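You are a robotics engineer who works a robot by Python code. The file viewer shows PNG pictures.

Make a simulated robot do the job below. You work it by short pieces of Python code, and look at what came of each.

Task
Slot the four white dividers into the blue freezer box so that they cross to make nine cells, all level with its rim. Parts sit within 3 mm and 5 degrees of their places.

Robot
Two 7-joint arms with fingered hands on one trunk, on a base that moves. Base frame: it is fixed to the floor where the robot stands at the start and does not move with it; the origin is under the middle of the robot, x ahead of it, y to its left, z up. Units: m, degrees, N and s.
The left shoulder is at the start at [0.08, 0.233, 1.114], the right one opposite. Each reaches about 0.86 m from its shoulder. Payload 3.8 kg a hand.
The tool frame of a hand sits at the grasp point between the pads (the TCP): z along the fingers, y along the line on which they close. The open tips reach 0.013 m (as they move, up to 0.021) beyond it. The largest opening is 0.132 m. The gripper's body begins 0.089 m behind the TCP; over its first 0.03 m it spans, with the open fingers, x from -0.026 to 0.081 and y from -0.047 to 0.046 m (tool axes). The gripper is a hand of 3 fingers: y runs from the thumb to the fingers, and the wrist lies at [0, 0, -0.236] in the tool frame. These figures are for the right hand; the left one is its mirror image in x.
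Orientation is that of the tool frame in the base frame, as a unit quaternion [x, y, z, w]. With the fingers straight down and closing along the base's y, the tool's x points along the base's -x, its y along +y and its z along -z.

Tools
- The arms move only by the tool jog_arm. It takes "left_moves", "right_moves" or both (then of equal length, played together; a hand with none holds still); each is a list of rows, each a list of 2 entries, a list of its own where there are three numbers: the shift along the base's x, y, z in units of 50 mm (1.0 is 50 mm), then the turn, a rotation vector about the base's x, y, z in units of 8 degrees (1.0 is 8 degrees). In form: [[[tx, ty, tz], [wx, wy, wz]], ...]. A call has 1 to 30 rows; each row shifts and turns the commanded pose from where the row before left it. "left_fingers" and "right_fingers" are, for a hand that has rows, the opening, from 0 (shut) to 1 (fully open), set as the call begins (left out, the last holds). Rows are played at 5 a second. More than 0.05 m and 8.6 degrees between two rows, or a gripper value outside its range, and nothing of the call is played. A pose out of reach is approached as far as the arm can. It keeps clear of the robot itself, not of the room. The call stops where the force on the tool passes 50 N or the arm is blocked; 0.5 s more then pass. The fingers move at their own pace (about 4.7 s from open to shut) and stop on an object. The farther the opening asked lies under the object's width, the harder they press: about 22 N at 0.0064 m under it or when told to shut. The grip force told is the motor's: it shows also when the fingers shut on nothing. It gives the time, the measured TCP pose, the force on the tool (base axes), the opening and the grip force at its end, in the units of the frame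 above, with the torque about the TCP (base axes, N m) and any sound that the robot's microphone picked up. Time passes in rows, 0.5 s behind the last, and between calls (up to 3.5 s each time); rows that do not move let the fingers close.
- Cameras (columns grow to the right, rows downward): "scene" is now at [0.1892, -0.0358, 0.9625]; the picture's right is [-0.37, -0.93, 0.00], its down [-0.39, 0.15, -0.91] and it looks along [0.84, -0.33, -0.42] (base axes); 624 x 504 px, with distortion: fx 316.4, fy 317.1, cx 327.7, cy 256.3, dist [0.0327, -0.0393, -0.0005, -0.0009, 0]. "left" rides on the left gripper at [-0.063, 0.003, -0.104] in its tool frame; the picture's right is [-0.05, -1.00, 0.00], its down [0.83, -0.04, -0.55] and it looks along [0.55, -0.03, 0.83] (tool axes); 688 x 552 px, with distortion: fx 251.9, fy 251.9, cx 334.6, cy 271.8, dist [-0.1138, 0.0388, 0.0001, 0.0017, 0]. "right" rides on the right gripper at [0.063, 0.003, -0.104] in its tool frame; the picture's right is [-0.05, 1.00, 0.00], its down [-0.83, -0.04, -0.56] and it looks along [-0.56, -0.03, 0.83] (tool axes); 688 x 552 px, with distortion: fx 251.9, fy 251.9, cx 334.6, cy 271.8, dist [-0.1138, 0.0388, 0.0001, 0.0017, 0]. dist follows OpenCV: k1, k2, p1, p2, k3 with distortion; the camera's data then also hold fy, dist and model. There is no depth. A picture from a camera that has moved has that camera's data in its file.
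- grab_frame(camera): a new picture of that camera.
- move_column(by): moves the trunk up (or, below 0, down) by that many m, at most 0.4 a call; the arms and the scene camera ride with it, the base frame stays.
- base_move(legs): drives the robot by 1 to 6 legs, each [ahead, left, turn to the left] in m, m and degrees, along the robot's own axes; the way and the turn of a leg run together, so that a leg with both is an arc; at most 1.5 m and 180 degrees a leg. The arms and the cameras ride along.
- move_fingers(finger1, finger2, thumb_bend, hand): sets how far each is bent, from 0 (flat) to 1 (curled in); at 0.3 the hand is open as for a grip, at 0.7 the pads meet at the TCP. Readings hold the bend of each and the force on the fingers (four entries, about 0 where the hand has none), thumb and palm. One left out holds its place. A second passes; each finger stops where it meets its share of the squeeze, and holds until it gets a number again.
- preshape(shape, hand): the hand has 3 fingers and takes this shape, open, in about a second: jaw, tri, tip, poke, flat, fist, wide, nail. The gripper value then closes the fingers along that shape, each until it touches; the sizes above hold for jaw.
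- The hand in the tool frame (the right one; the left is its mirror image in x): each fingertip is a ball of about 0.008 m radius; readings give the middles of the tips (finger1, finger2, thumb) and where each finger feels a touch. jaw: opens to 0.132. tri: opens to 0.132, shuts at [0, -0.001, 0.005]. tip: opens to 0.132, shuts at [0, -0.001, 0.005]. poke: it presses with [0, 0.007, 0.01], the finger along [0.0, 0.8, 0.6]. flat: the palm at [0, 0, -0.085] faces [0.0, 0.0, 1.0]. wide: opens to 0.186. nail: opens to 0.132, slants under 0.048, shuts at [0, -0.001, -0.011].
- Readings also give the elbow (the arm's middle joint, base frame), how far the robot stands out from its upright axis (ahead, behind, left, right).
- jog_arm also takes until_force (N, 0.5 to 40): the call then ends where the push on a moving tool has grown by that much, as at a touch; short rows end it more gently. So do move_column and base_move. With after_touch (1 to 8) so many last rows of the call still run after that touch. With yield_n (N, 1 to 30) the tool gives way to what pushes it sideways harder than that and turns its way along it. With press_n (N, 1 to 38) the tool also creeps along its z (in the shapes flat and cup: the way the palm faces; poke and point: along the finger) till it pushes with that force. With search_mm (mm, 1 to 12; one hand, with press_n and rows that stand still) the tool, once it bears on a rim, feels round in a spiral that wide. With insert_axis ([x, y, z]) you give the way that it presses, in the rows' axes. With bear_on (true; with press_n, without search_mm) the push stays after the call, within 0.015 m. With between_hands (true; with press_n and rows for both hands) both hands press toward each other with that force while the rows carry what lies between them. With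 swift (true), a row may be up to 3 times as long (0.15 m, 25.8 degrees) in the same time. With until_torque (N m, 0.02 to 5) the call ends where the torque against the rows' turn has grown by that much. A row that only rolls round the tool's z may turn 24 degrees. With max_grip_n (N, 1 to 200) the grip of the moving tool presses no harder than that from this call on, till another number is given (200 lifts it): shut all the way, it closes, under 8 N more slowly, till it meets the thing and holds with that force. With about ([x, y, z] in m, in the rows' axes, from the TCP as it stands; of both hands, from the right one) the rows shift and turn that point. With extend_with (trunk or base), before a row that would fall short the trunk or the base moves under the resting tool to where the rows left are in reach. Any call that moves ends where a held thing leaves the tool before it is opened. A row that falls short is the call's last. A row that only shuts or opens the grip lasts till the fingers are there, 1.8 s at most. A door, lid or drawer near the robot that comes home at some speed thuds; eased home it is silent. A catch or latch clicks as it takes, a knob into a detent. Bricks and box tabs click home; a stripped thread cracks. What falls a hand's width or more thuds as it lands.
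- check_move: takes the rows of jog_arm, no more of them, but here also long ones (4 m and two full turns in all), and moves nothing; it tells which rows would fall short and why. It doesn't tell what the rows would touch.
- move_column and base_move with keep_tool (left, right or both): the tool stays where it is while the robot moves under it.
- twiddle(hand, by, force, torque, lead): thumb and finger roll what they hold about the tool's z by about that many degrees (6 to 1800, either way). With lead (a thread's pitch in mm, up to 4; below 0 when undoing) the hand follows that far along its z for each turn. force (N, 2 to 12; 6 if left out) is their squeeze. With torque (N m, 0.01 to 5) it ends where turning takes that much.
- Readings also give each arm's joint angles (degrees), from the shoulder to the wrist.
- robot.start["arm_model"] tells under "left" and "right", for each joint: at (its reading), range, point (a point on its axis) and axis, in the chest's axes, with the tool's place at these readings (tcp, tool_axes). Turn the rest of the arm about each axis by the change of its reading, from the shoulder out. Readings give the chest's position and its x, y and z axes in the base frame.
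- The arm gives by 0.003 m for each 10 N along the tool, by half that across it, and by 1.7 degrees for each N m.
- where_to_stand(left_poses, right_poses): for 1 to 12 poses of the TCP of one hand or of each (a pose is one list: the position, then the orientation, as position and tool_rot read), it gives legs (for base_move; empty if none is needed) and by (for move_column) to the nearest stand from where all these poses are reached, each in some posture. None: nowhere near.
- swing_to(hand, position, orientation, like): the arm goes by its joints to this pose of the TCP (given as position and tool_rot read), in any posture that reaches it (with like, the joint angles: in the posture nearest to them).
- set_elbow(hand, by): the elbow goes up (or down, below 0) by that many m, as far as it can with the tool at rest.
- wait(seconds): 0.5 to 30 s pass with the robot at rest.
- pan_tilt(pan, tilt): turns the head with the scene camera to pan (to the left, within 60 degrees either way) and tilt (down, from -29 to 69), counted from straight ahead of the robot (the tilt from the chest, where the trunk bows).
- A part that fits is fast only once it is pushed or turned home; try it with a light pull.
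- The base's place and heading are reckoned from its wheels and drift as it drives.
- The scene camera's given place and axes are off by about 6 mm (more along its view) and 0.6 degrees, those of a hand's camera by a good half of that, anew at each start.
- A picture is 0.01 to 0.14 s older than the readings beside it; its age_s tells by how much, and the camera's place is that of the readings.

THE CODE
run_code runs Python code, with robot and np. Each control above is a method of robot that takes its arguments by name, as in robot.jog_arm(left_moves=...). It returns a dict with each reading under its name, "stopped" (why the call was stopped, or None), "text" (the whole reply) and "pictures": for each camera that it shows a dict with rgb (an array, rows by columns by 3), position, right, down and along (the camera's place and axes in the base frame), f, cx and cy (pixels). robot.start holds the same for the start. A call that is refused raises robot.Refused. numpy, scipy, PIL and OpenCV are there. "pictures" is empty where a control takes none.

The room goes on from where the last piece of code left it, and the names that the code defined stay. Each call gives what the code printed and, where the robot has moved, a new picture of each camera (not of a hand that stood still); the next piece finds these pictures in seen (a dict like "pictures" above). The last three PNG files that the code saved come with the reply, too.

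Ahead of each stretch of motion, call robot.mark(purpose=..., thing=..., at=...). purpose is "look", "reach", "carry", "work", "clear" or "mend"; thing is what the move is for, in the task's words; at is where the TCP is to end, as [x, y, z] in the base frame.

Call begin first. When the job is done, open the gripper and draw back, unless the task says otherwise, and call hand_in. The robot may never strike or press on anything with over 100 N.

Request:
begin()

```text
The code runs in /workdir/runs/start0.
t: 0.0
left_position: [0.4396, 0.0156, 1.0144]
left_tool_rot: [0.0, 1.0, 0.001, 0.0]
left_force: [-0.2, 0.5, 0.1]
left_torque: [0.01, 0.0, 0.0]
left_width: 0.1316
left_grip_force: 0.0
left_shape: jaw
left_bend: [0.3, 0.3, 0.3]
left_finger forces: [0.1, 0.0, 0.0, 0.0, 0.0, 0.1]
left_fingertips: [[-0.0118, 0.074, 0.0055], [0.0114, 0.0738, 0.0055], [-0.0004, -0.0745, 0.0033]]
left_joint angles: [126.3, 46.6, -72.7, 100.7, -71.2, 94.9, -6.4]
left_elbow: [0.3776, 0.3077, 1.2145]
right_position: [0.2804, -0.3373, 1.0933]
right_tool_rot: [0.001, 1.0, 0.001, 0.0]
right_force: [0.3, -0.1, -0.2]
right_torque: [-0.01, 0.01, 0.0]
right_width: 0.1319
right_grip_force: 0.1
right_shape: jaw
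right_bend: [0.3, 0.3, 0.3]
right_finger forces: [0.1, 0.0, 0.0, 0.1, 0.0, 0.0]
right_fingertips: [[0.0121, 0.0741, 0.004], [-0.0119, 0.0741, 0.0053], [-0.0003, -0.0749, 0.0042]]
right_joint angles: [26.1, 105.2, 43.6, 125.0, -49.7, 115.2, 147.3]
right_elbow: [0.1183, -0.5462, 1.1841]
trunk travel left (down, up): [-0.399, 0.082]
robot x, y, heading: [0.0001, 0.0002, 0.2]
stands out: [0.527, 0.28, 0.362, 0.616]
chest position: [0.0332, -0.0003, 1.1007]
chest axes: [[0.9143, 0.0, -0.4051], [0.0, 1.0, 0.0], [0.4051, 0.0, 0.9143]]
head pan, tilt: [-21.6, 24.8]
at 0 s; pictures: scene, right, left
```

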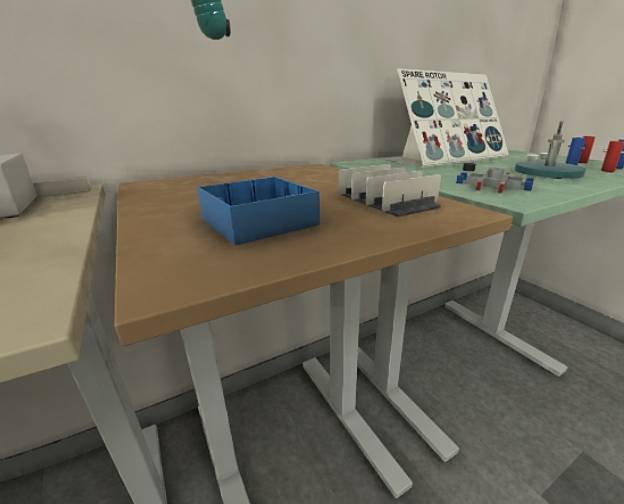

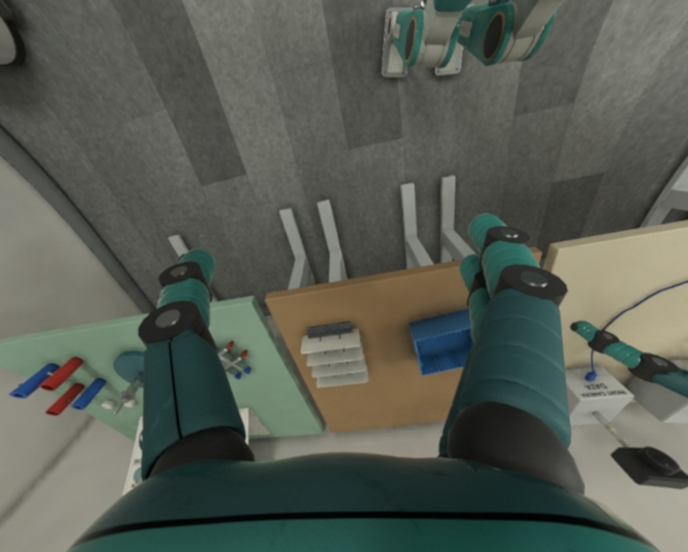

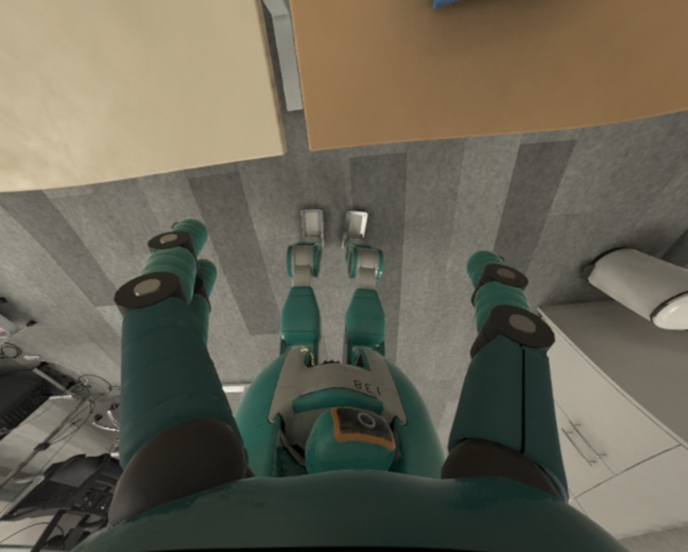

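```python
import numpy as np, cv2
from PIL import Image
S=robot.start
print(S.keys())
for k,p in S['pictures'].items():
    print(k,{a:b for a,b in p.items() if a!='rgb'})
print(S['arm_model'])
def crop(p,x0,y0,x1,y1,s,name):
    im=p['rgb'][y0:y1,x0:x1]
    im=cv2.resize(im,None,fx=s,fy=s,interpolation=cv2.INTER_CUBIC)
    Image.fromarray(im).save(name)
crop(S['pictures']['scene'],185,160,335,260,8,'a.png')
crop(S['pictures']['scene'],325,150,455,230,9,'b.png')
crop(S['pictures']['right'],280,290,490,400,6,'c.png')
```

```text
dict_keys(['stopped', 'text', 't', 'left_position', 'left_tool_rot', 'left_force', 'left_torque', 'left_width', 'left_grip_force', 'left_shape', 'left_bend', 'left_finger forces', 'left_fingertips', 'left_joint angles', 'left_elbow', 'right_position', 'right_tool_rot', 'right_force', 'right_torque', 'right_width', 'right_grip_force', 'right_shape', 'right_bend', 'right_finger forces', 'right_fingertips', 'right_joint angles', 'right_elbow', 'trunk travel left (down, up)', 'robot x, y, heading', 'stands out', 'chest position', 'chest axes', 'head pan, tilt', 'pictures', 'arm_model'])
scene {'position': array([ 0.1892, -0.0358,  0.9625]), 'right': array([-0.3677, -0.9299,  0.    ]), 'down': array([-0.3907,  0.1545, -0.9074]), 'along': array([ 0.8439, -0.3337, -0.4202]), 'f': 316.4, 'cx': 327.7, 'cy': 256.3, 'fy': 317.1, 'dist': array([ 0.0327, -0.0393, -0.0005, -0.0009,  0.    ]), 'model': 'radial', 'age_s': 0.052}
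right {'position': array([ 0.2177, -0.3344,  1.1974]), 'right': array([0.0526, 0.9986, 0.0017]), 'down': array([ 0.8299, -0.0447,  0.5561]), 'along': array([ 0.5554, -0.0279, -0.8312]), 'f': 251.9, 'cx': 334.6, 'cy': 271.8, 'fy': 251.9, 'dist': array([-1.138e-01,  3.880e-02,  1.000e-04,  1.700e-03,  0.000e+00]), 'model': 'radial', 'age_s': 0.04}
left {'position': array([0.5033, 0.0191, 1.1177]), 'right': array([ 0.0536, -0.9986,  0.0015]), 'down': array([-0.8308, -0.0439,  0.5549]), 'along': array([-0.554 , -0.031 , -0.8319]), 'f': 251.9, 'cx': 334.6, 'cy': 271.8, 'fy': 251.9, 'dist': array([-1.138e-01,  3.880e-02,  1.000e-04,  1.700e-03,  0.000e+00]), 'model': 'radial', 'age_s': 0.042}
{'left': {'at': [126.35, 46.55, -72.75, 100.74, -71.23, 94.93, -6.35], 'range': [[-66.0, 170.0], [-23.0, 147.0], [-147.0, 147.0], [2.0, 144.0], [-164.0, 164.0], [-115.0, 115.0], [-172.0, 172.0]], 'point': [[0.02, 0.1739, 0.0], [0.0364, 0.2333, 0.031], [0.1043, 0.2639, 0.0928], [0.2687, 0.3071, 0.2442], [0.2966, 0.2168, 0.2759], [0.3102, 0.0164, 0.301], [0.3325, 0.0164, 0.2507]], 'axis': [[0.0, -0.9553, -0.2955], [-0.5927, -0.238, 0.7695], [-0.702, -0.3158, -0.6384], [0.6831, -0.0451, -0.7289], [-0.0671, 0.99, -0.1241], [0.9084, 0.112, 0.4029], [-0.4055, 0.0004, 0.9141]], 'slides': [False, False, False, False, False, False, False], 'tcp': [0.406, 0.0163, 0.085], 'tool_axes': [[-0.9141, -0.0014, -0.4055], [-0.0011, 1.0, -0.0009], [0.4055, -0.0004, -0.9141]]}, 'right': {'at': [26.12, 105.18, 43.59, 124.99, -49.66, 115.16, 147.28], 'range': [[-66.0, 170.0], [-23.0, 147.0], [-147.0, 147.0], [2.0, 144.0], [-164.0, 164.0], [-115.0, 115.0], [-172.0, 172.0]], 'point': [[0.02, -0.1739, 0.0], [0.029, -0.2423, 0.002], [0.0305, -0.3355, 0.0277], [0.0442, -0.5456, 0.1142], [0.0767, -0.4922, 0.1919], [0.1324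, -0.3382, 0.3108], [0.1548, -0.3382, 0.2605]], 'axis': [[0.0, -0.9553, 0.2955], [-0.8979, -0.1301, -0.4206], [0.0154, -0.964, 0.2653], [-0.9378, 0.0781, 0.3384], [0.2754, 0.7609, 0.5875], [-0.7683, 0.5415, -0.3412], [0.4058, 0.0, -0.914]], 'slides': [False, False, False, False, False, False, False], 'tcp': [0.2283, -0.3382, 0.0948], 'tool_axes': [[-0.914, 0.0011, -0.4058], [0.001, 1.0, 0.0004], [0.4058, 0.0, -0.914]]}}
at 0 s; pictures: a.png, b.png, c.png
```

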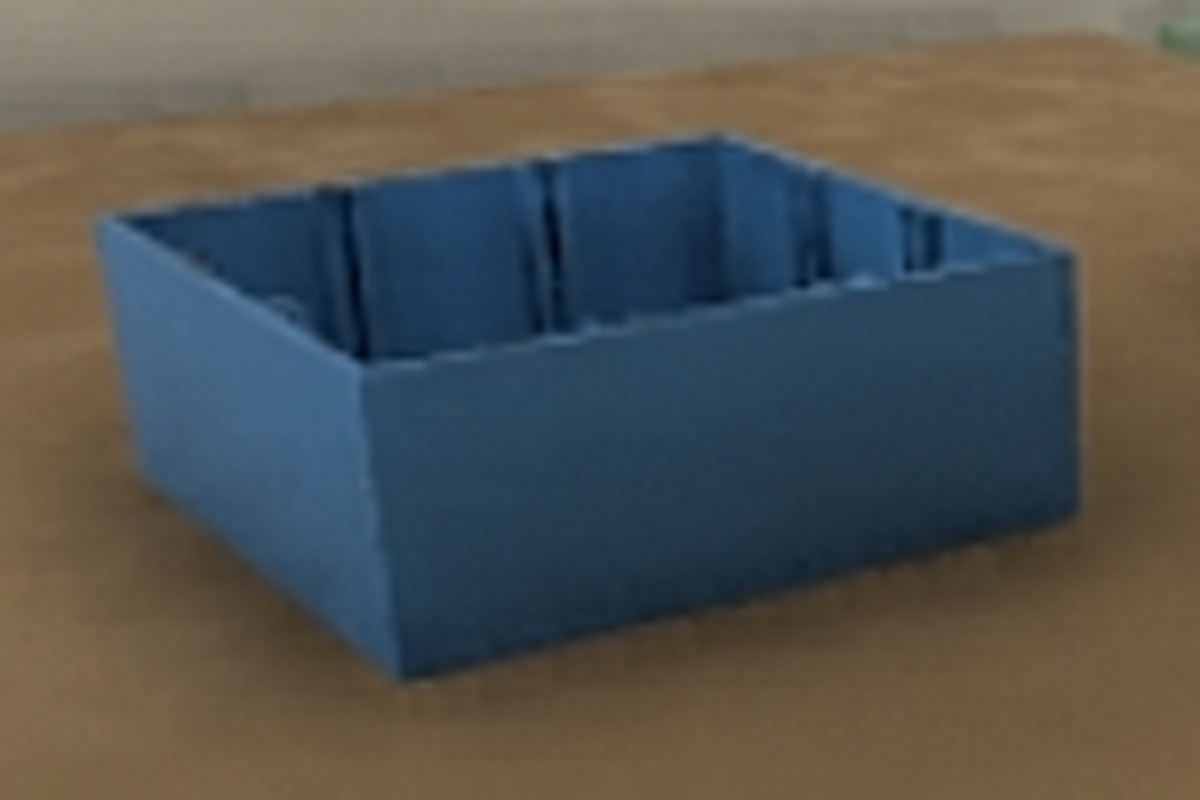

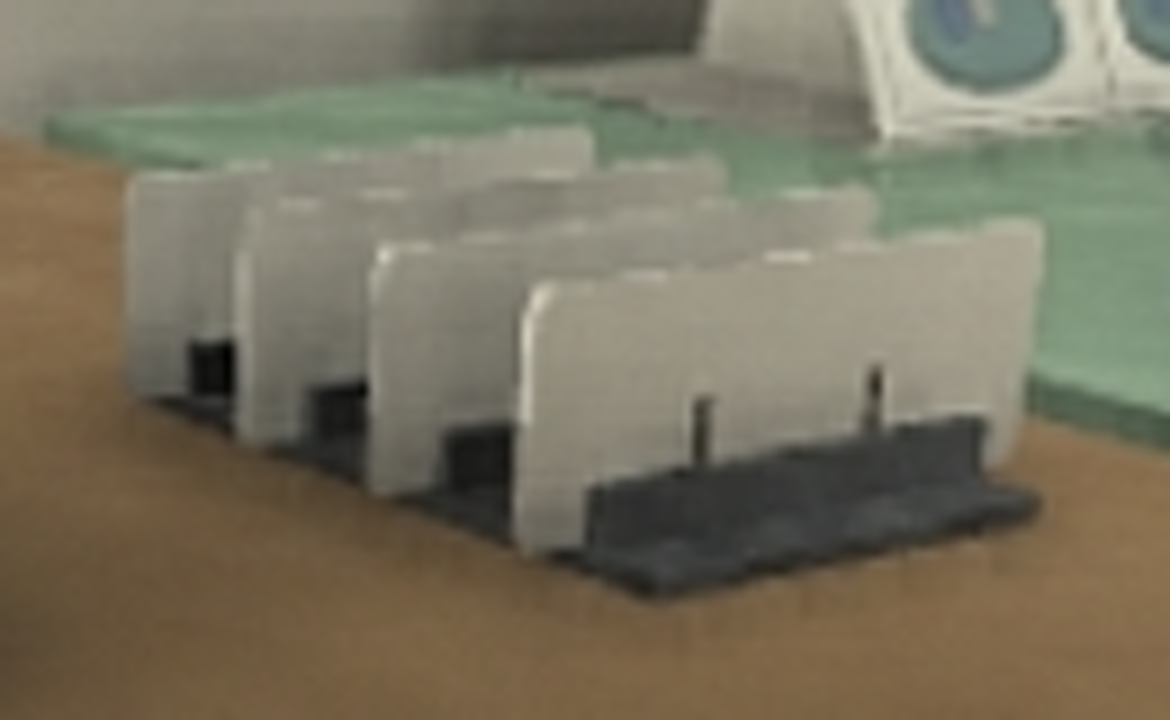

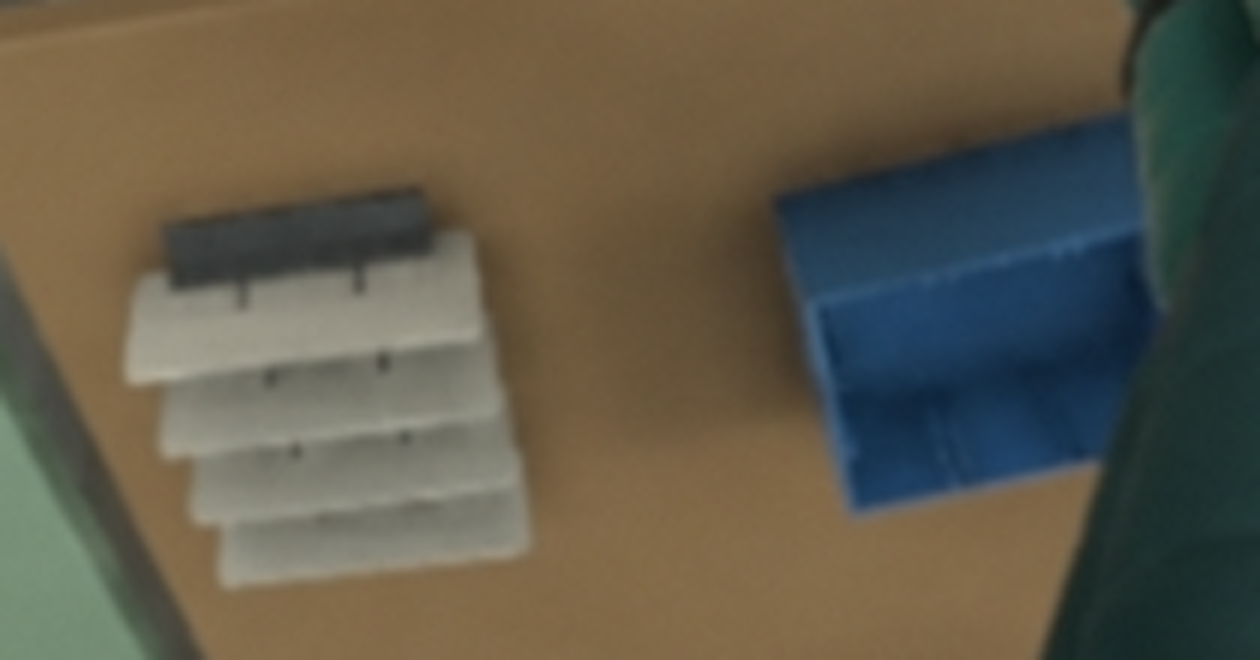

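```python
from scipy.spatial.transform import Rotation as Rot
from scipy.optimize import least_squares
np.set_printoptions(precision=4,suppress=True,linewidth=160)
def K_(p): return np.array([[p['f'],0,p['cx']],[0,p.get('fy',p['f']),p['cy']],[0,0,1.]])
def Rc(p):
    M=np.array([p['right'],p['down'],p['along']]).T
    u,_,vt=np.linalg.svd(M); return u@vt
def ray(p,uv):
    n=cv2.undistortPointsIter(np.array([[uv]],float),K_(p),np.array(p['dist'],float),None,None,(cv2.TERM_CRITERIA_COUNT|cv2.TERM_CRITERIA_EPS,100,1e-10))[0,0]
    d=Rc(p)@np.array([n[0],n[1],1]); return d/np.linalg.norm(d)
def proj(p,P):
    P=np.atleast_2d(np.array(P,float)); c=(P-p['position'])@Rc(p)
    x=c[:,0]/c[:,2];y=c[:,1]/c[:,2];k1,k2,p1,p2,k3=p['dist'];r2=x*x+y*y
    f=1+k1*r2+k2*r2*r2+k3*r2**3
    xd=x*f+2*p1*x*y+p2*(r2+2*x*x); yd=y*f+p1*(r2+2*y*y)+2*p2*x*y
    return np.c_[xd*p['f']+p['cx'],yd*p.get('fy',p['f'])+p['cy']]
def onz(p,uv,z):
    d=ray(p,uv); return p['position']+d*(z-p['position'][2])/d[2]
def tri(obs):
    A=np.zeros((3,3));b=np.zeros(3)
    for p,uv in obs:
        d=ray(p,uv);M=np.eye(3)-np.outer(d,d);A+=M;b+=M@p['position']
    X=np.linalg.solve(A,b)
    return X,[np.round(proj(p,X)[0]-uv,2) for p,uv in obs]
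def uc(x0,y0,s): return lambda X,Y:(x0+(X+.5)/s-.5,y0+(Y+.5)/s-.5)
sc=S['pictures']['scene'];rc=S['pictures']['right'];lc=S['pictures']['left']
a=uc(185,160,8);b=uc(325,150,9);c=uc(280,290,6)
print('box near right top',tri([(sc,a(1076,252)),(rc,c(812,303))]))
print('box near right bot',tri([(sc,a(1078,518)),(rc,c(775,200))]))
print('box far right top',tri([(sc,a(722,132)),(rc,c(851,518))]))
print('d1 left top',tri([(sc,b(528,285)),(rc,c(482,340))]))
print('d1 right top',tri([(sc,b(1046,220)),(rc,c(124,383))]))
print('d1 left bot',tri([(sc,b(517,555)),(rc,c(471,232))]))
print('d2 left top',tri([(sc,b(372,248)),(rc,c(503,413))]))
print('d2 right top',tri([(sc,b(878,187)),(rc,c(160,457))]))
print('d3 left top',tri([(sc,b(240,205)),(rc,c(521,486))]))
print('d3 right top',tri([(sc,b(724,157)),(rc,c(190,524))]))
print('d4 left top',tri([(sc,b(126,177)),(rc,c(532,552))]))
print('d4 right top',tri([(sc,b(592,126)),(rc,c(219,588))]))
```

```text
box near right top (array([ 0.6211, -0.1921,  0.8554]), [array([-0.59, -0.63]), array([-0.43, -0.47])])
box near right bot (array([ 0.6233, -0.1925,  0.804 ]), [array([-0.69, -0.71]), array([-0.46, -0.54])])
box far right top (array([ 0.7516, -0.1576,  0.8555]), [array([-0.12, -0.12]), array([-0.09, -0.09])])
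d1 left top (array([ 0.6286, -0.3041,  0.8591]), [array([-0.19, -0.2 ]), array([-0.13, -0.18])])
d1 right top (array([ 0.6445, -0.429 ,  0.8592]), [array([-0.37, -0.34]), array([-0.23, -0.36])])
d1 left bot (array([ 0.6263, -0.3044,  0.8108]), [array([-0.32, -0.32]), array([-0.2 , -0.28])])
d2 left top (array([ 0.6709, -0.2959,  0.8582]), [array([0.02, 0.02]), array([0.02, 0.02])])
d2 right top (array([ 0.6876, -0.4217,  0.8592]), [array([-0.35, -0.35]), array([-0.23, -0.36])])
d3 left top (array([ 0.7136, -0.2886,  0.8596]), [array([-0., -0.]), array([-0., -0.])])
d3 right top (array([ 0.7328, -0.4153,  0.8585]), [array([-0.08, -0.09]), array([-0.06, -0.09])])
d4 left top (array([ 0.7592, -0.2833,  0.8585]), [array([-0.13, -0.14]), array([-0.1 , -0.12])])
d4 right top (array([ 0.7763, -0.4085,  0.8595]), [array([-0.12, -0.13]), array([-0.09, -0.13])])
at 0 s; pictures: none, as the robot has not moved
```

```python
print('table corners',onz(sc,(115,329),.803),onz(sc,(513,216),.803),onz(lc,(309,149),.803),onz(rc,(265,297),.803))
print('box top', [onz(sc,a(*q),.8555) for q in [(362,370),(1076,252),(722,132),(97,218)]])
AM=S['arm_model']
def fk(side,q,cp,cR,pts=False):
    m=AM[side];R=np.eye(3);t=np.zeros(3);P=[]
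    for i in range(7):
        p=np.array(m['point'][i]);ax=np.array(m['axis'][i]);ax=ax/np.linalg.norm(ax)
        P.append(cp+cR@(R@p+t))
        Ri=Rot.from_rotvec(ax*np.radians(q[i]-m['at'][i])).as_matrix()
        t=t+R@(p-Ri@p);R=R@Ri
    pos=cp+cR@(R@np.array(m['tcp'])+t);Rt=cR@R@np.array(m['tool_axes']).T
    return (pos,Rt,np.array(P)) if pts else (pos,Rt)
cp0=np.array(S['chest position']);cR0=np.array(S['chest axes']).T
for s in ['left','right']:
    print(fk(s,S[s+'_joint angles'],cp0,cR0,True))
def frame(z,x):
    z=np.array(z,float);z/=np.linalg.norm(z);x=np.array(x,float);x=x-z*(x@z);x/=np.linalg.norm(x)
    return np.array([x,np.cross(z,x),z]).T
def dirz(a): return np.array([np.cos(np.radians(a)),np.sin(np.radians(a)),0])
def pose(p,R): return list(map(float,p))+list(map(float,Rot.from_matrix(R).as_quat()))
DN=[0,0,-1]
rp=[pose([.768,-.346,.85],frame(DN,dirz(-82.4))),pose([.768,-.346,.93],frame(DN,dirz(-82.4))),pose([.636,-.366,.85],frame(DN,dirz(-82.4))),pose([.69,-.104,.85],frame(DN,dirz(-75))),pose([.69,-.104,.93],frame(DN,dirz(-75)))]
lp=[pose([.675,-.13,.85],frame(DN,dirz(195))),pose([.675,-.13,.93],frame(DN,dirz(195)))]
r=robot.where_to_stand(left_poses=lp,right_poses=rp);print(r['text'])
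crop(rc,295,315,375,395,12,'c.png')
```

```text
table corners [0.4436 0.046  0.803 ] [ 0.5435 -0.5028  0.803 ] [0.4627 0.0463 0.803 ] [ 0.5354 -0.4928  0.803 ]
box top [array([ 0.5838, -0.0636,  0.8555]), array([ 0.6167, -0.1915,  0.8555]), array([ 0.7505, -0.1576,  0.8555]), array([ 0.7083, -0.0285,  0.8555])]
(array([0.4391, 0.0161, 1.0141]), array([[-1.    , -0.0019, -0.0004],
       [-0.0019,  1.    , -0.0021],
       [ 0.0004, -0.0021, -1.    ]]), array([[0.0515, 0.1736, 1.0926],
       [0.079 , 0.233 , 1.1143],
       [0.1661, 0.2637, 1.1432],
       [0.3778, 0.3071, 1.2149],
       [0.4163, 0.2169, 1.2327],
       [0.4392, 0.0166, 1.2504],
       [0.4391, 0.0165, 1.1953]]))
(array([ 0.2803, -0.3387,  1.0949]), array([[-1.0001,  0.0017,  0.0008],
       [ 0.0017,  1.    , -0.0014],
       [-0.0008, -0.0015, -1.0001]]), array([[ 0.0515, -0.1742,  1.0926],
       [ 0.0605, -0.2426,  1.0908],
       [ 0.0723, -0.3358,  1.1137],
       [ 0.1199, -0.5459,  1.1873],
       [ 0.1811, -0.4924,  1.2452],
       [ 0.2802, -0.3384,  1.3312],
       [ 0.2803, -0.3385,  1.2761]]))
legs: [[0.225, -0.15, 0.0], [0.0, 0.0, 15.0]]
by: -0.1
at 0 s; pictures: scene, c.png
```

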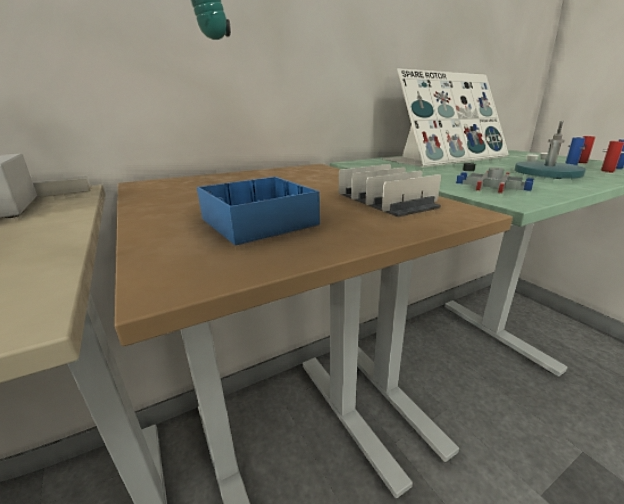

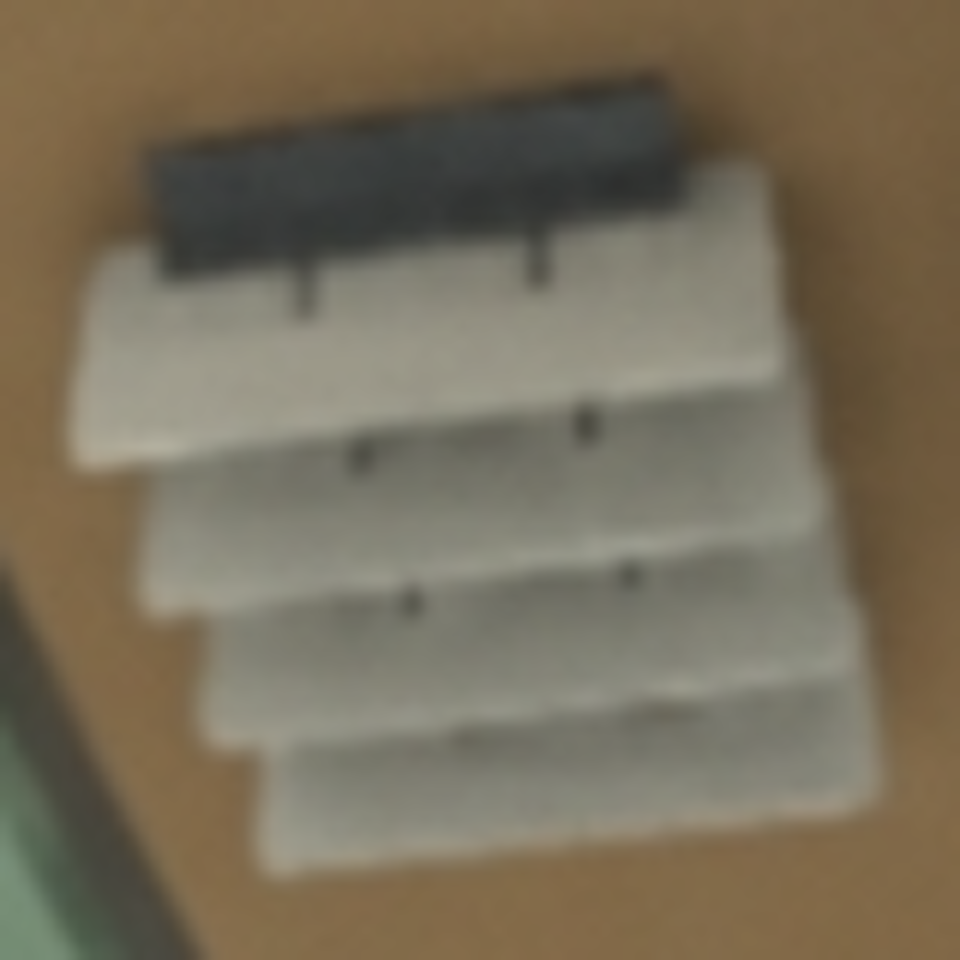

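```python
def ik(side,p,R,q0,cp,cR,wmid=0.002,wq=0.0):
    rg=np.array(AM[side]['range']);mid=rg.mean(1);hw=(rg[:,1]-rg[:,0])/2
    q0=np.clip(q0,rg[:,0]+.5,rg[:,1]-.5)
    def f(q):
        pp,RR=fk(side,q,cp,cR)
        return np.r_[(pp-p)*10,Rot.from_matrix(RR@R.T).as_rotvec()*2,wmid*10*((q-mid)/hw)**3,wq*np.radians(q-q0)]
    r=least_squares(f,q0,bounds=(rg[:,0],rg[:,1]),x_scale=30,max_nfev=100)
    q=r.x;pp,RR,P=fk(side,q,cp,cR,True)
    return q,np.linalg.norm(pp-p),np.min(np.minimum(q-rg[:,0],rg[:,1]-q)),P[3]
def chest(bx,by,h):
    Rz=Rot.from_euler('z',h,degrees=True).as_matrix(); return np.array([bx,by,0])+Rz@cp0,Rz@cR0
for st in [(0.21,-0.22,10),(0.24,-0.24,10)]:
    cp,cR=chest(*st);print(st)
    for nm,s,p,R in [('d4','right',[.768,-.346,.85],frame(DN,dirz(-82.4))),('d4up','right',[.768,-.346,.92],frame(DN,dirz(-82.4))),('d1','right',[.636,-.366,.85],frame(DN,dirz(-82.4))),('d1up','right',[.636,-.366,.94],frame(DN,dirz(-82.4))),
       ('boxR','right',[.69,-.104,.86],frame(DN,dirz(-75))),('boxRup','right',[.69,-.104,.92],frame(DN,dirz(-75))),
       ('boxL','left',[.675,-.13,.85],frame(DN,dirz(195))),('boxLup','left',[.675,-.13,.92],frame(DN,dirz(195))),('boxL2','left',[.675,-.13,.85],frame(DN,dirz(15)))]:
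        q,e,m,el=ik(s,np.array(p),R,np.array(S[s+'_joint angles']),cp,cR)
        print(nm,np.round(q),round(e,4),round(m),el)
```

```text
(0.21, -0.22, 10)
d4 [109.  68. -88.  99. -83.  77.  56.] 0.0 38 [ 0.6107 -0.5921  1.1506]
d4up [118.  71. -88.  98. -77.  83.  54.] 0.0 32 [ 0.6023 -0.593   1.1877]
d1 [-41. 142.  57. 122. -76.  59.  68.] 0.0 5 [ 0.5425 -0.6076  1.2358]
d1up [-29. 137.  60. 120. -64.  70.  62.] 0.0 10 [ 0.5129 -0.6239  1.2645]
boxR [121.  34. -90.  87. -79.  77.  72.] 0.0 38 [ 0.6462 -0.393   1.1595]
boxRup [-58. 147.  90. 115. -80.  53.  68.] 0.0973 0 [ 0.5702 -0.5858  1.1981]
boxL [118.  41. -90.  97. -82.  76.  -5.] 0.0 39 [0.5496 0.1323 1.1564]
boxLup [125.  43. -88.  97. -75.  80.  -7.] 0.0 35 [0.5398 0.1333 1.1994]
boxL2 [ 117.   41.  -89.  104.  -90.   77. -172.] 0.0118 0 [0.5491 0.1357 1.1513]
(0.24, -0.24, 10)
d4 [-66. 147.  86.  99. -81.  70.  57.] 0.011 0 [ 0.6043 -0.6136  1.1671]
d4up [118.  70. -88. 105. -77.  82.  61.] 0.0 33 [ 0.6329 -0.6106  1.1904]
d1 [-42. 144.  60. 127. -79.  59.  76.] 0.0 3 [ 0.5779 -0.6184  1.2359]
d1up [-29. 139.  63. 125. -65.  70.  69.] 0.0 8 [ 0.5463 -0.6362  1.2679]
boxR [122.  31. -90.  89. -79.  76.  77.] 0.0 39 [ 0.6729 -0.3954  1.1615]
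boxRup [-57. 147.  90. 119. -80.  50.  72.] 0.1056 0 [ 0.5996 -0.6052  1.2007]
boxL [117.  46. -90. 106. -84.  75.  -1.] 0.0 38 [0.5679 0.1397 1.1588]
boxLup [125.  49. -87. 106. -76.  80.  -3.] 0.0 35 [0.5571 0.1411 1.2016]
boxL2 [ 115.   46.  -87.  110.  -90.   78. -172.] 0.0083 0 [0.5688 0.1412 1.1476]
at 0 s; pictures: none, as the robot has not moved
```

```python
st=(0.20,-0.22,10);cp,cR=chest(*st)
Rz=Rot.from_euler('z',st[2],degrees=True).as_matrix();B=np.array([st[0],st[1],0])
qR,e,m,el=ik('right',np.array([.636,-.366,.92]),frame(DN,dirz(-82.4)),np.array([118,71,-88,98,-77,83,54.]),cp,cR);print(qR,e,m)
qL,e,m,el=ik('left',np.array([.675,-.13,.92]),frame(DN,dirz(195)),np.array(S['left_joint angles']),cp,cR);print(qL,e,m)
def track(side,q,p0,R0,p1,R1,n=10):
    rv=Rot.from_matrix(R1@R0.T).as_rotvec();mm=999;em=0;L=0
    for t in np.linspace(0,1,n+1)[1:]:
        qn,e,m,el=ik(side,p0+(p1-p0)*t,Rot.from_rotvec(rv*t).as_matrix()@R0,q,cp,cR,wq=0.02)
        L+=np.abs(qn-q).max();q=qn;mm=min(mm,m);em=max(em,e)
    return np.round(q),round(em,4),round(mm),round(L),np.round(Rz.T@(el-B),2),round(np.degrees(np.linalg.norm(rv)))
for H in [(0.42,0,1.0)]:
  Hw=B+Rz@np.array(H)
  for roll in [-135,-90,-45,0,45,90,180]:
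    x=Rz@np.array([np.sin(np.radians(roll)),0,-np.cos(np.radians(roll))]);u=Rz@np.array([0,1,0.])
    print('roll',roll,'R',*track('right',qR,np.array([.636,-.366,.92]),frame(DN,dirz(-82.4)),Hw-u*.018,frame(u,x)))
    for sg in [1,-1]:
        print('     L',sg,*track('left',qL,np.array([.675,-.13,.92]),frame(DN,dirz(195)),Hw+u*.018,frame(-u,sg*x)))
```

```text
[114.3502  83.2511 -81.7889 127.4856 -78.0199  82.4431  71.1165] 9.365762570719552e-06 16.514401337731016
[125.4642  42.3666 -88.6646  94.2666 -74.5176  80.3776  -8.4307] 1.9339603022246825e-06 34.62244314071263
roll -135 R [ 81.  78. -72. 121.  17.  30. 104.] 0.0 23 100 [ 0.27 -0.5   1.08] 147
     L 1 [ 57.  67. -39. 120. -26.  32. -37.] 0.0 24 72 [0.24 0.49 0.99] 97
     L -1 [  94.   79.  -88.  121. -149.  -33.  -89.] 0.0 1 156 [0.28 0.49 1.12] 152
roll -90 R [ 71.  75. -58. 121.   1.  29.  73.] 0.0 23 82 [ 0.26 -0.5   1.05] 119
     L 1 [ 52.  62. -30. 120. -39.  35. -71.] 0.0 23 83 [0.23 0.48 0.96] 90
     L -1 [ 84.  78. -75. 121.  20.  30.  56.] 0.0 22 117 [0.27 0.5  1.09] 176
roll -45 R [ 64.  72. -49. 120. -12.  29.  40.] 0.0 20 71 [ 0.25 -0.5   1.02] 98
     L 1 [  48.   56.  -24.  119.  -48.   40. -108.] 0.0 16 122 [0.23 0.47 0.93] 100
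     L -1 [ 73.  76. -62. 121.   6.  29.  24.] 0.0 23 88 [0.26 0.5  1.06] 145
roll 0 R [ 58.  68. -41. 120. -23.  31.   6.] 0.0 17 77 [ 0.24 -0.5   0.99] 90
     L 1 [ 107.   78. -104.  121. -138.  -37.  -54.] 0.0001 8 131 [0.29 0.48 1.15] 123
     L -1 [ 64.  72. -49. 120. -10.  29.  -6.] 0.0 24 71 [0.25 0.5  1.02] 117
roll 45 R [ 53.  63. -33. 120. -35.  34. -29.] 0.0 10 111 [ 0.24 -0.49  0.96] 99
     L 1 [  94.   79.  -88.  121. -149.  -33.  -89.] 0.0 1 156 [0.28 0.49 1.12] 152
     L -1 [ 57.  67. -39. 120. -26.  32. -37.] 0.0 24 72 [0.24 0.49 0.99] 97
roll 90 R [ 49.  56. -24. 120. -48.  40. -63.] 0.0001 1 150 [ 0.23 -0.47  0.93] 121
     L 1 [ 84.  78. -75. 121.  20.  30.  56.] 0.0 22 117 [0.27 0.5  1.09] 176
     L -1 [ 52.  62. -30. 120. -39.  35. -71.] 0.0 23 83 [0.23 0.48 0.96] 90
roll 180 R [ 97.  79. -91. 121.  33.  34. 133.] 0.0 22 119 [ 0.28 -0.49  1.12] 178
     L 1 [ 64.  72. -49. 120. -10.  29.  -6.] 0.0 24 71 [0.25 0.5  1.02] 117
     L -1 [ 107.   78. -104.  121. -138.  -37.  -54.] 0.0001 8 131 [0.29 0.48 1.15] 123
at 0 s; pictures: none, as the robot has not moved
```

```python
robot.mark(purpose="reach",thing="white dividers in their rack",at=[0.534,-0.503,1.093])
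r=robot.base_move(legs=[[0.185,-0.232,10]]);print(r['text'])
robot.mark(purpose="look",thing="blue freezer box and white dividers",at=[float(v) for v in r['right_position']])
r=robot.pan_tilt(pan=-7,tilt=11);print(r['text'])
```

```text
t: 3.1
left_position: [0.6356, -0.1264, 1.0141]
left_tool_rot: [-0.085, 0.996, 0.0, 0.0]
left_force: [-0.7, -0.4, 0.4]
left_torque: [0.0, 0.04, -0.01]
left_width: 0.1316
left_grip_force: 0.1
left_shape: jaw
left_bend: [0.3, 0.3, 0.3]
left_finger forces: [0.0, 0.0, 0.0, 0.0, 0.0, 0.0]
left_fingertips: [[-0.0118, 0.074, 0.0055], [0.0114, 0.0738, 0.0055], [-0.0004, -0.0745, 0.0033]]
left_joint angles: [126.3, 46.6, -72.7, 100.7, -71.2, 94.9, -6.4]
left_elbow: [0.5267, 0.153, 1.2151]
right_position: [0.5391, -0.5016, 1.0944]
right_tool_rot: [-0.083, 0.997, 0.0, 0.0]
right_force: [0.9, 0.2, -0.6]
right_torque: [0.0, -0.04, 0.02]
right_width: 0.1319
right_grip_force: 0.1
right_shape: jaw
right_bend: [0.3, 0.3, 0.3]
right_finger forces: [0.0, 0.0, 0.0, 0.1, 0.0, 0.0]
right_fingertips: [[0.0121, 0.0741, 0.004], [-0.0119, 0.0741, 0.0053], [-0.0003, -0.0749, 0.0042]]
right_joint angles: [26.1, 105.2, 43.6, 125.0, -49.7, 115.2, 147.3]
right_elbow: [0.4179, -0.7329, 1.188]
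trunk travel left (down, up): [-0.399, 0.082]
robot x, y, heading: [0.2063, -0.2142, 9.7]
stands out: [0.527, 0.28, 0.362, 0.616]
chest position: [0.2394, -0.209, 1.0999]
chest axes: [[0.9013, 0.153, -0.4052], [-0.1673, 0.9859, 0.0002], [0.3995, 0.0676, 0.9142]]
head pan, tilt: [-21.6, 24.8]
t: 4.2
left_position: [0.6355, -0.1262, 1.0142]
left_tool_rot: [-0.085, 0.996, 0.0, 0.0]
left_force: [1.3, -0.1, 0.5]
left_torque: [-0.03, -0.03, 0.01]
left_width: 0.1316
left_grip_force: 0.0
left_shape: jaw
left_bend: [0.3, 0.3, 0.3]
left_finger forces: [0.0, 0.1, 0.1, 0.1, 0.0, 0.0]
left_fingertips: [[-0.0118, 0.074, 0.0055], [0.0114, 0.0738, 0.0055], [-0.0004, -0.0745, 0.0033]]
left_joint angles: [126.3, 46.6, -72.7, 100.7, -71.2, 94.9, -6.4]
left_elbow: [0.5267, 0.153, 1.2151]
right_position: [0.539, -0.5015, 1.0946]
right_tool_rot: [-0.083, 0.997, 0.0, 0.0]
right_force: [0.1, -0.1, 0.3]
right_torque: [0.03, 0.0, 0.0]
right_width: 0.1319
right_grip_force: 0.1
right_shape: jaw
right_bend: [0.3, 0.3, 0.3]
right_finger forces: [0.0, 0.0, 0.0, 0.0, 0.0, 0.0]
right_fingertips: [[0.0121, 0.0741, 0.004], [-0.0119, 0.0741, 0.0053], [-0.0003, -0.0749, 0.0042]]
right_joint angles: [26.1, 105.2, 43.6, 125.0, -49.7, 115.2, 147.3]
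right_elbow: [0.4179, -0.7329, 1.188]
trunk travel left (down, up): [-0.399, 0.082]
robot x, y, heading: [0.2063, -0.2143, 9.7]
stands out: [0.527, 0.28, 0.362, 0.616]
chest position: [0.2393, -0.2089, 1.0999]
chest axes: [[0.9014, 0.153, -0.4051], [-0.1673, 0.9859, 0.0], [0.3994, 0.0678, 0.9143]]
head pan, tilt: [-7.1, 11.1]
at 4 s; pictures: scene, right, left
```

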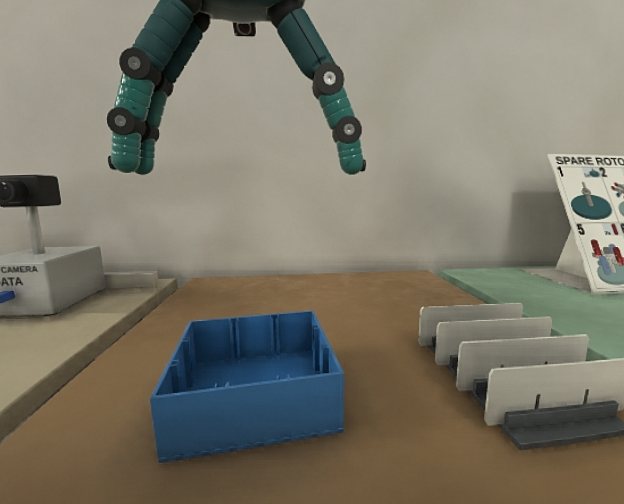

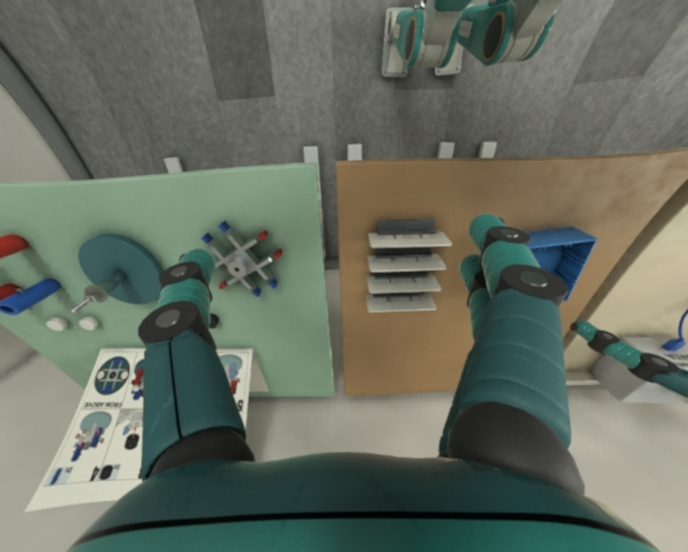

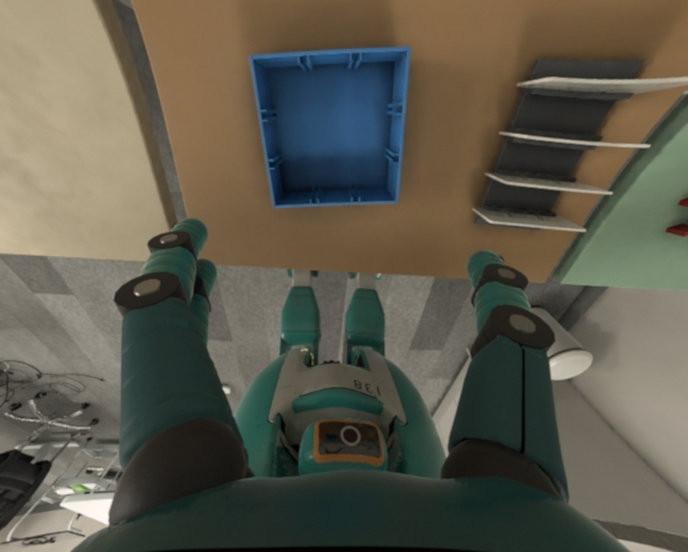

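```python
V1=dict(seen);r1=r
for k,p in V1.items(): print(k,p['position'],p['along'])
crop(V1['left'],240,38,420,218,6,'a.png')
crop(V1['scene'],140,300,355,470,6,'b.png')
crop(V1['scene'],410,290,624,460,6,'c.png')
```

```text
scene [ 0.4013 -0.1944  0.9862] [ 0.9803  0.0435 -0.1925]
right [ 0.4755 -0.508   1.1978] [ 0.5542  0.0647 -0.8298]
left [ 0.6971 -0.1125  1.118 ] [-0.5417 -0.1211 -0.8318]
at 4 s; pictures: a.png, b.png, c.png
```

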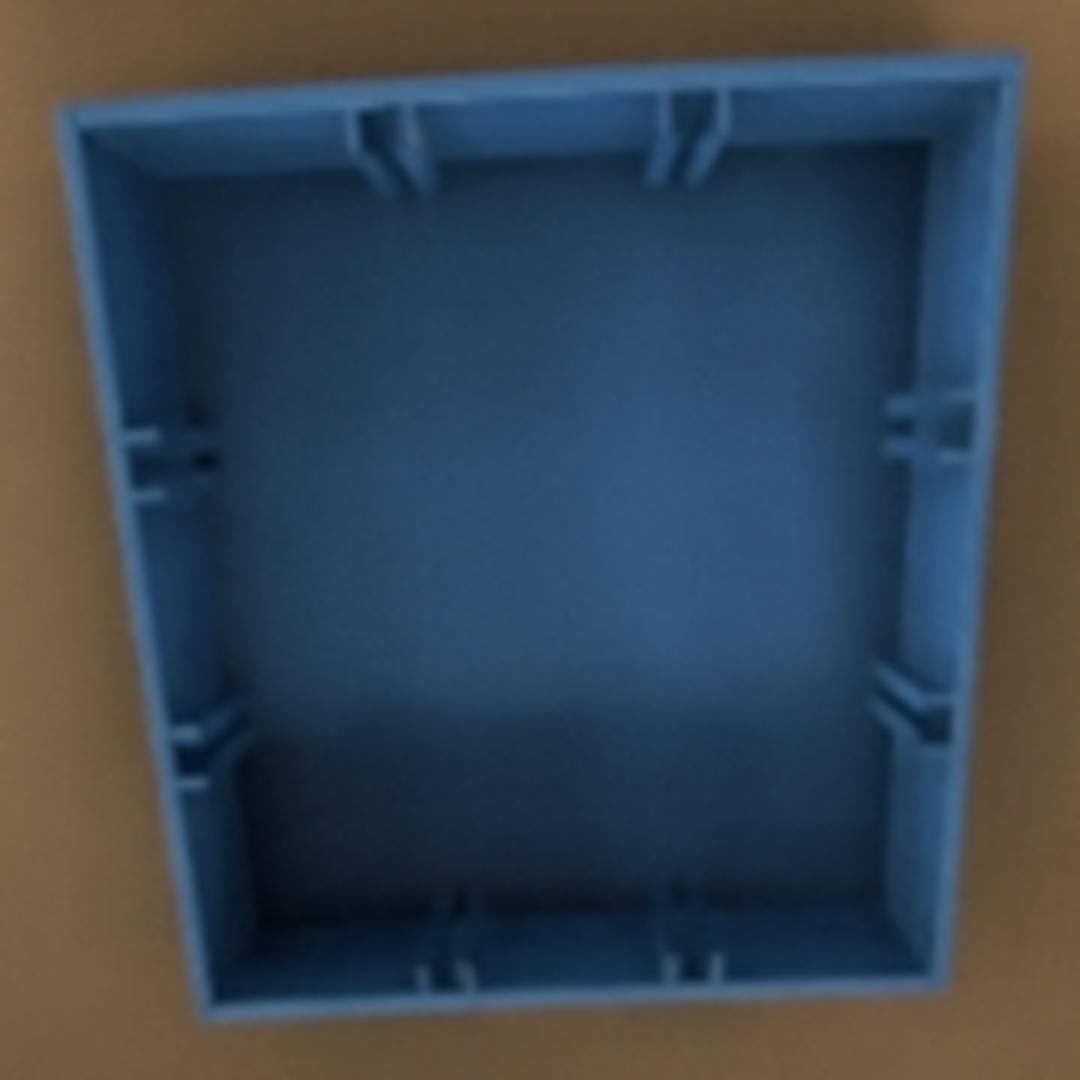

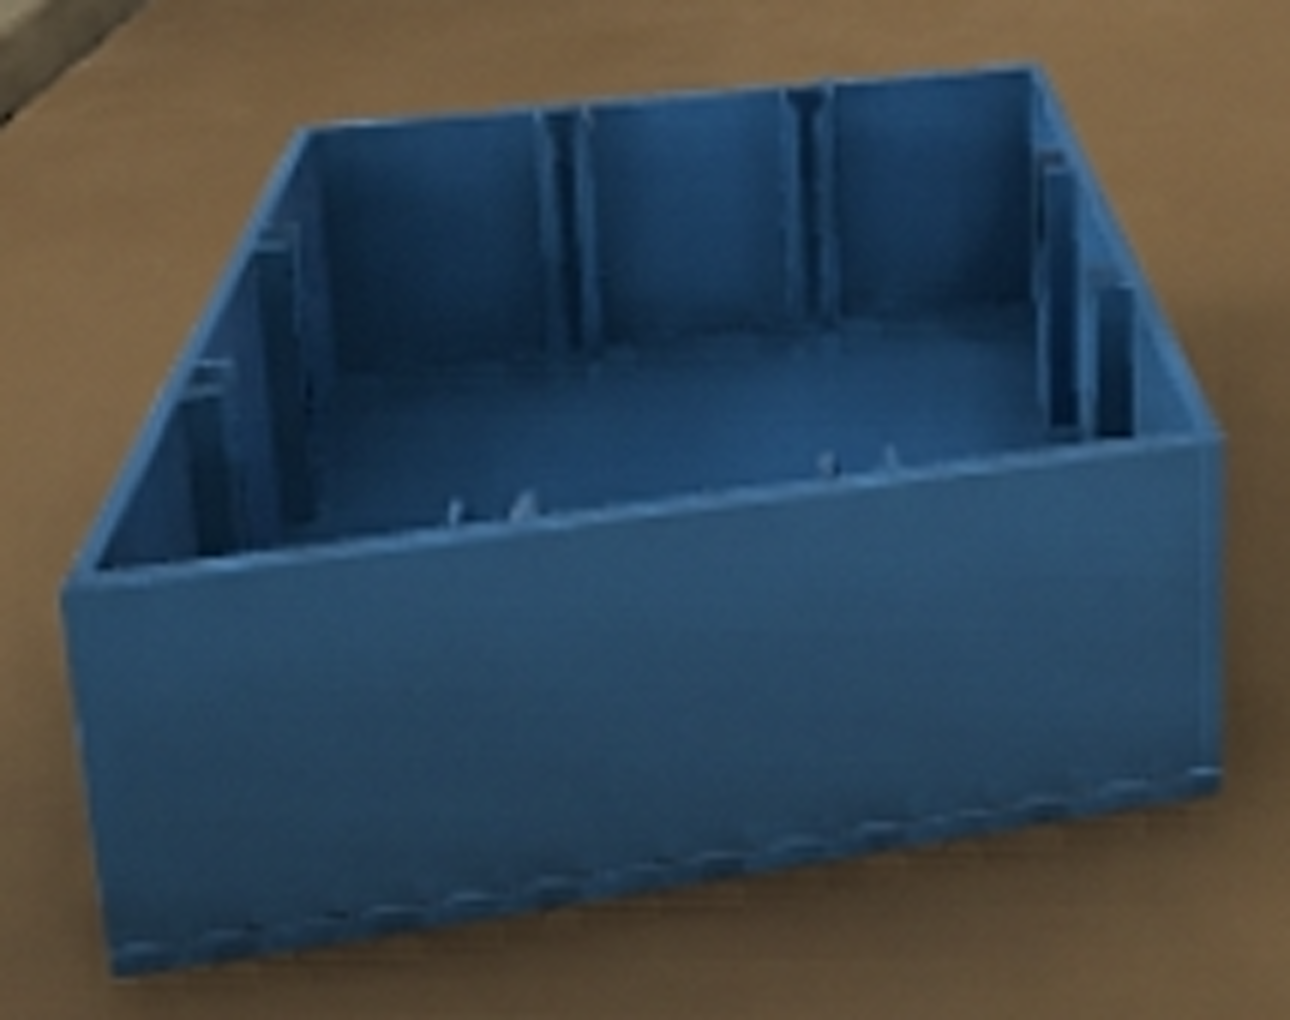

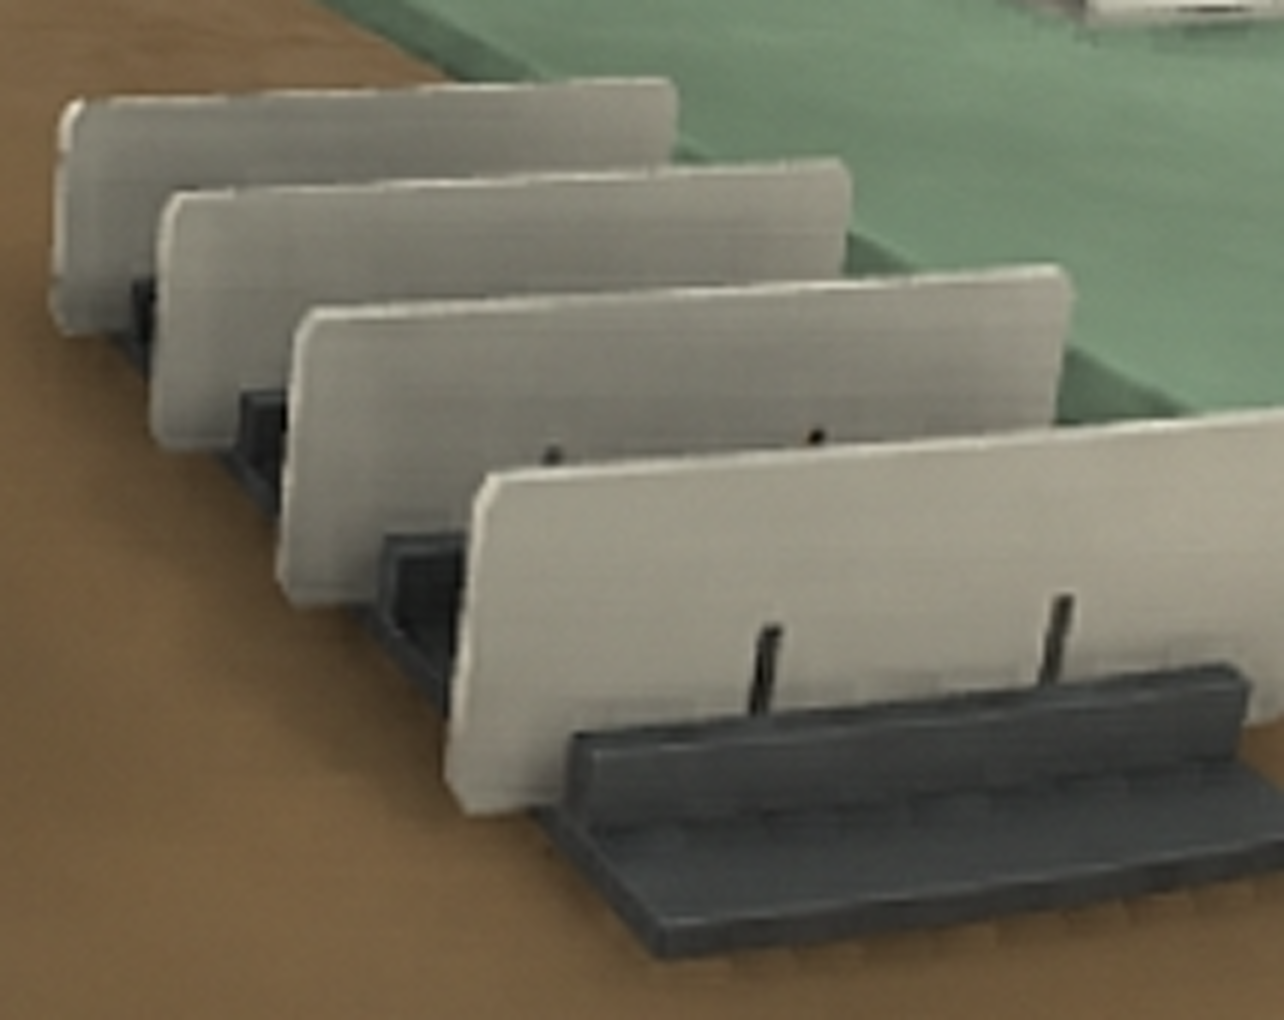

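```python
crop(V1['left'],460,50,688,245,5,'a.png')
crop(V1['right'],355,210,465,320,9,'b.png')
def multi(items,name):
    ims=[]
    for p,x0,y0,x1,y1,s in items:
        ims.append(cv2.resize(p['rgb'][y0:y1,x0:x1],None,fx=s,fy=s,interpolation=cv2.INTER_CUBIC))
    rows=[np.hstack(ims[i:i+2]) for i in range(0,len(ims),2)]
    Image.fromarray(np.vstack(rows)).save(name)
multi([(V1['left'],150,210,230,290,6),(V1['left'],455,235,535,315,6),(V1['right'],150,235,230,315,6),(V1['right'],450,205,530,285,6),(V1['scene'],95,105,175,185,6),(V1['scene'],310,105,390,185,6)],'c.png')
for s in ['left','right']:
    R=Rot.from_quat(r1[s+'_tool_rot']).as_matrix();T=np.array(r1[s+'_fingertips'])@R.T+r1[s+'_position']
    print(s,proj(V1[s],T),proj(V1['scene'],T))
print(r1['left_tool_rot'],r1['left_position'])
```

```text
left [[184.143  228.4232]
 [195.9641 268.3545]
 [478.5675 263.8398]] [[144.1111 161.7409]
 [128.9811 158.2911]
 [349.218  160.1727]]
right [[486.3331 229.928 ]
 [472.9406 270.1865]
 [190.2466 265.0741]] [[-2989.5633  1940.816 ]
 [  -41.3754   449.493 ]
 [-6066.3636  2369.9537]]
[-0.085, 0.996, 0.0, 0.0] [0.6355, -0.1262, 1.0142]
at 4 s; pictures: a.png, b.png, c.png
```

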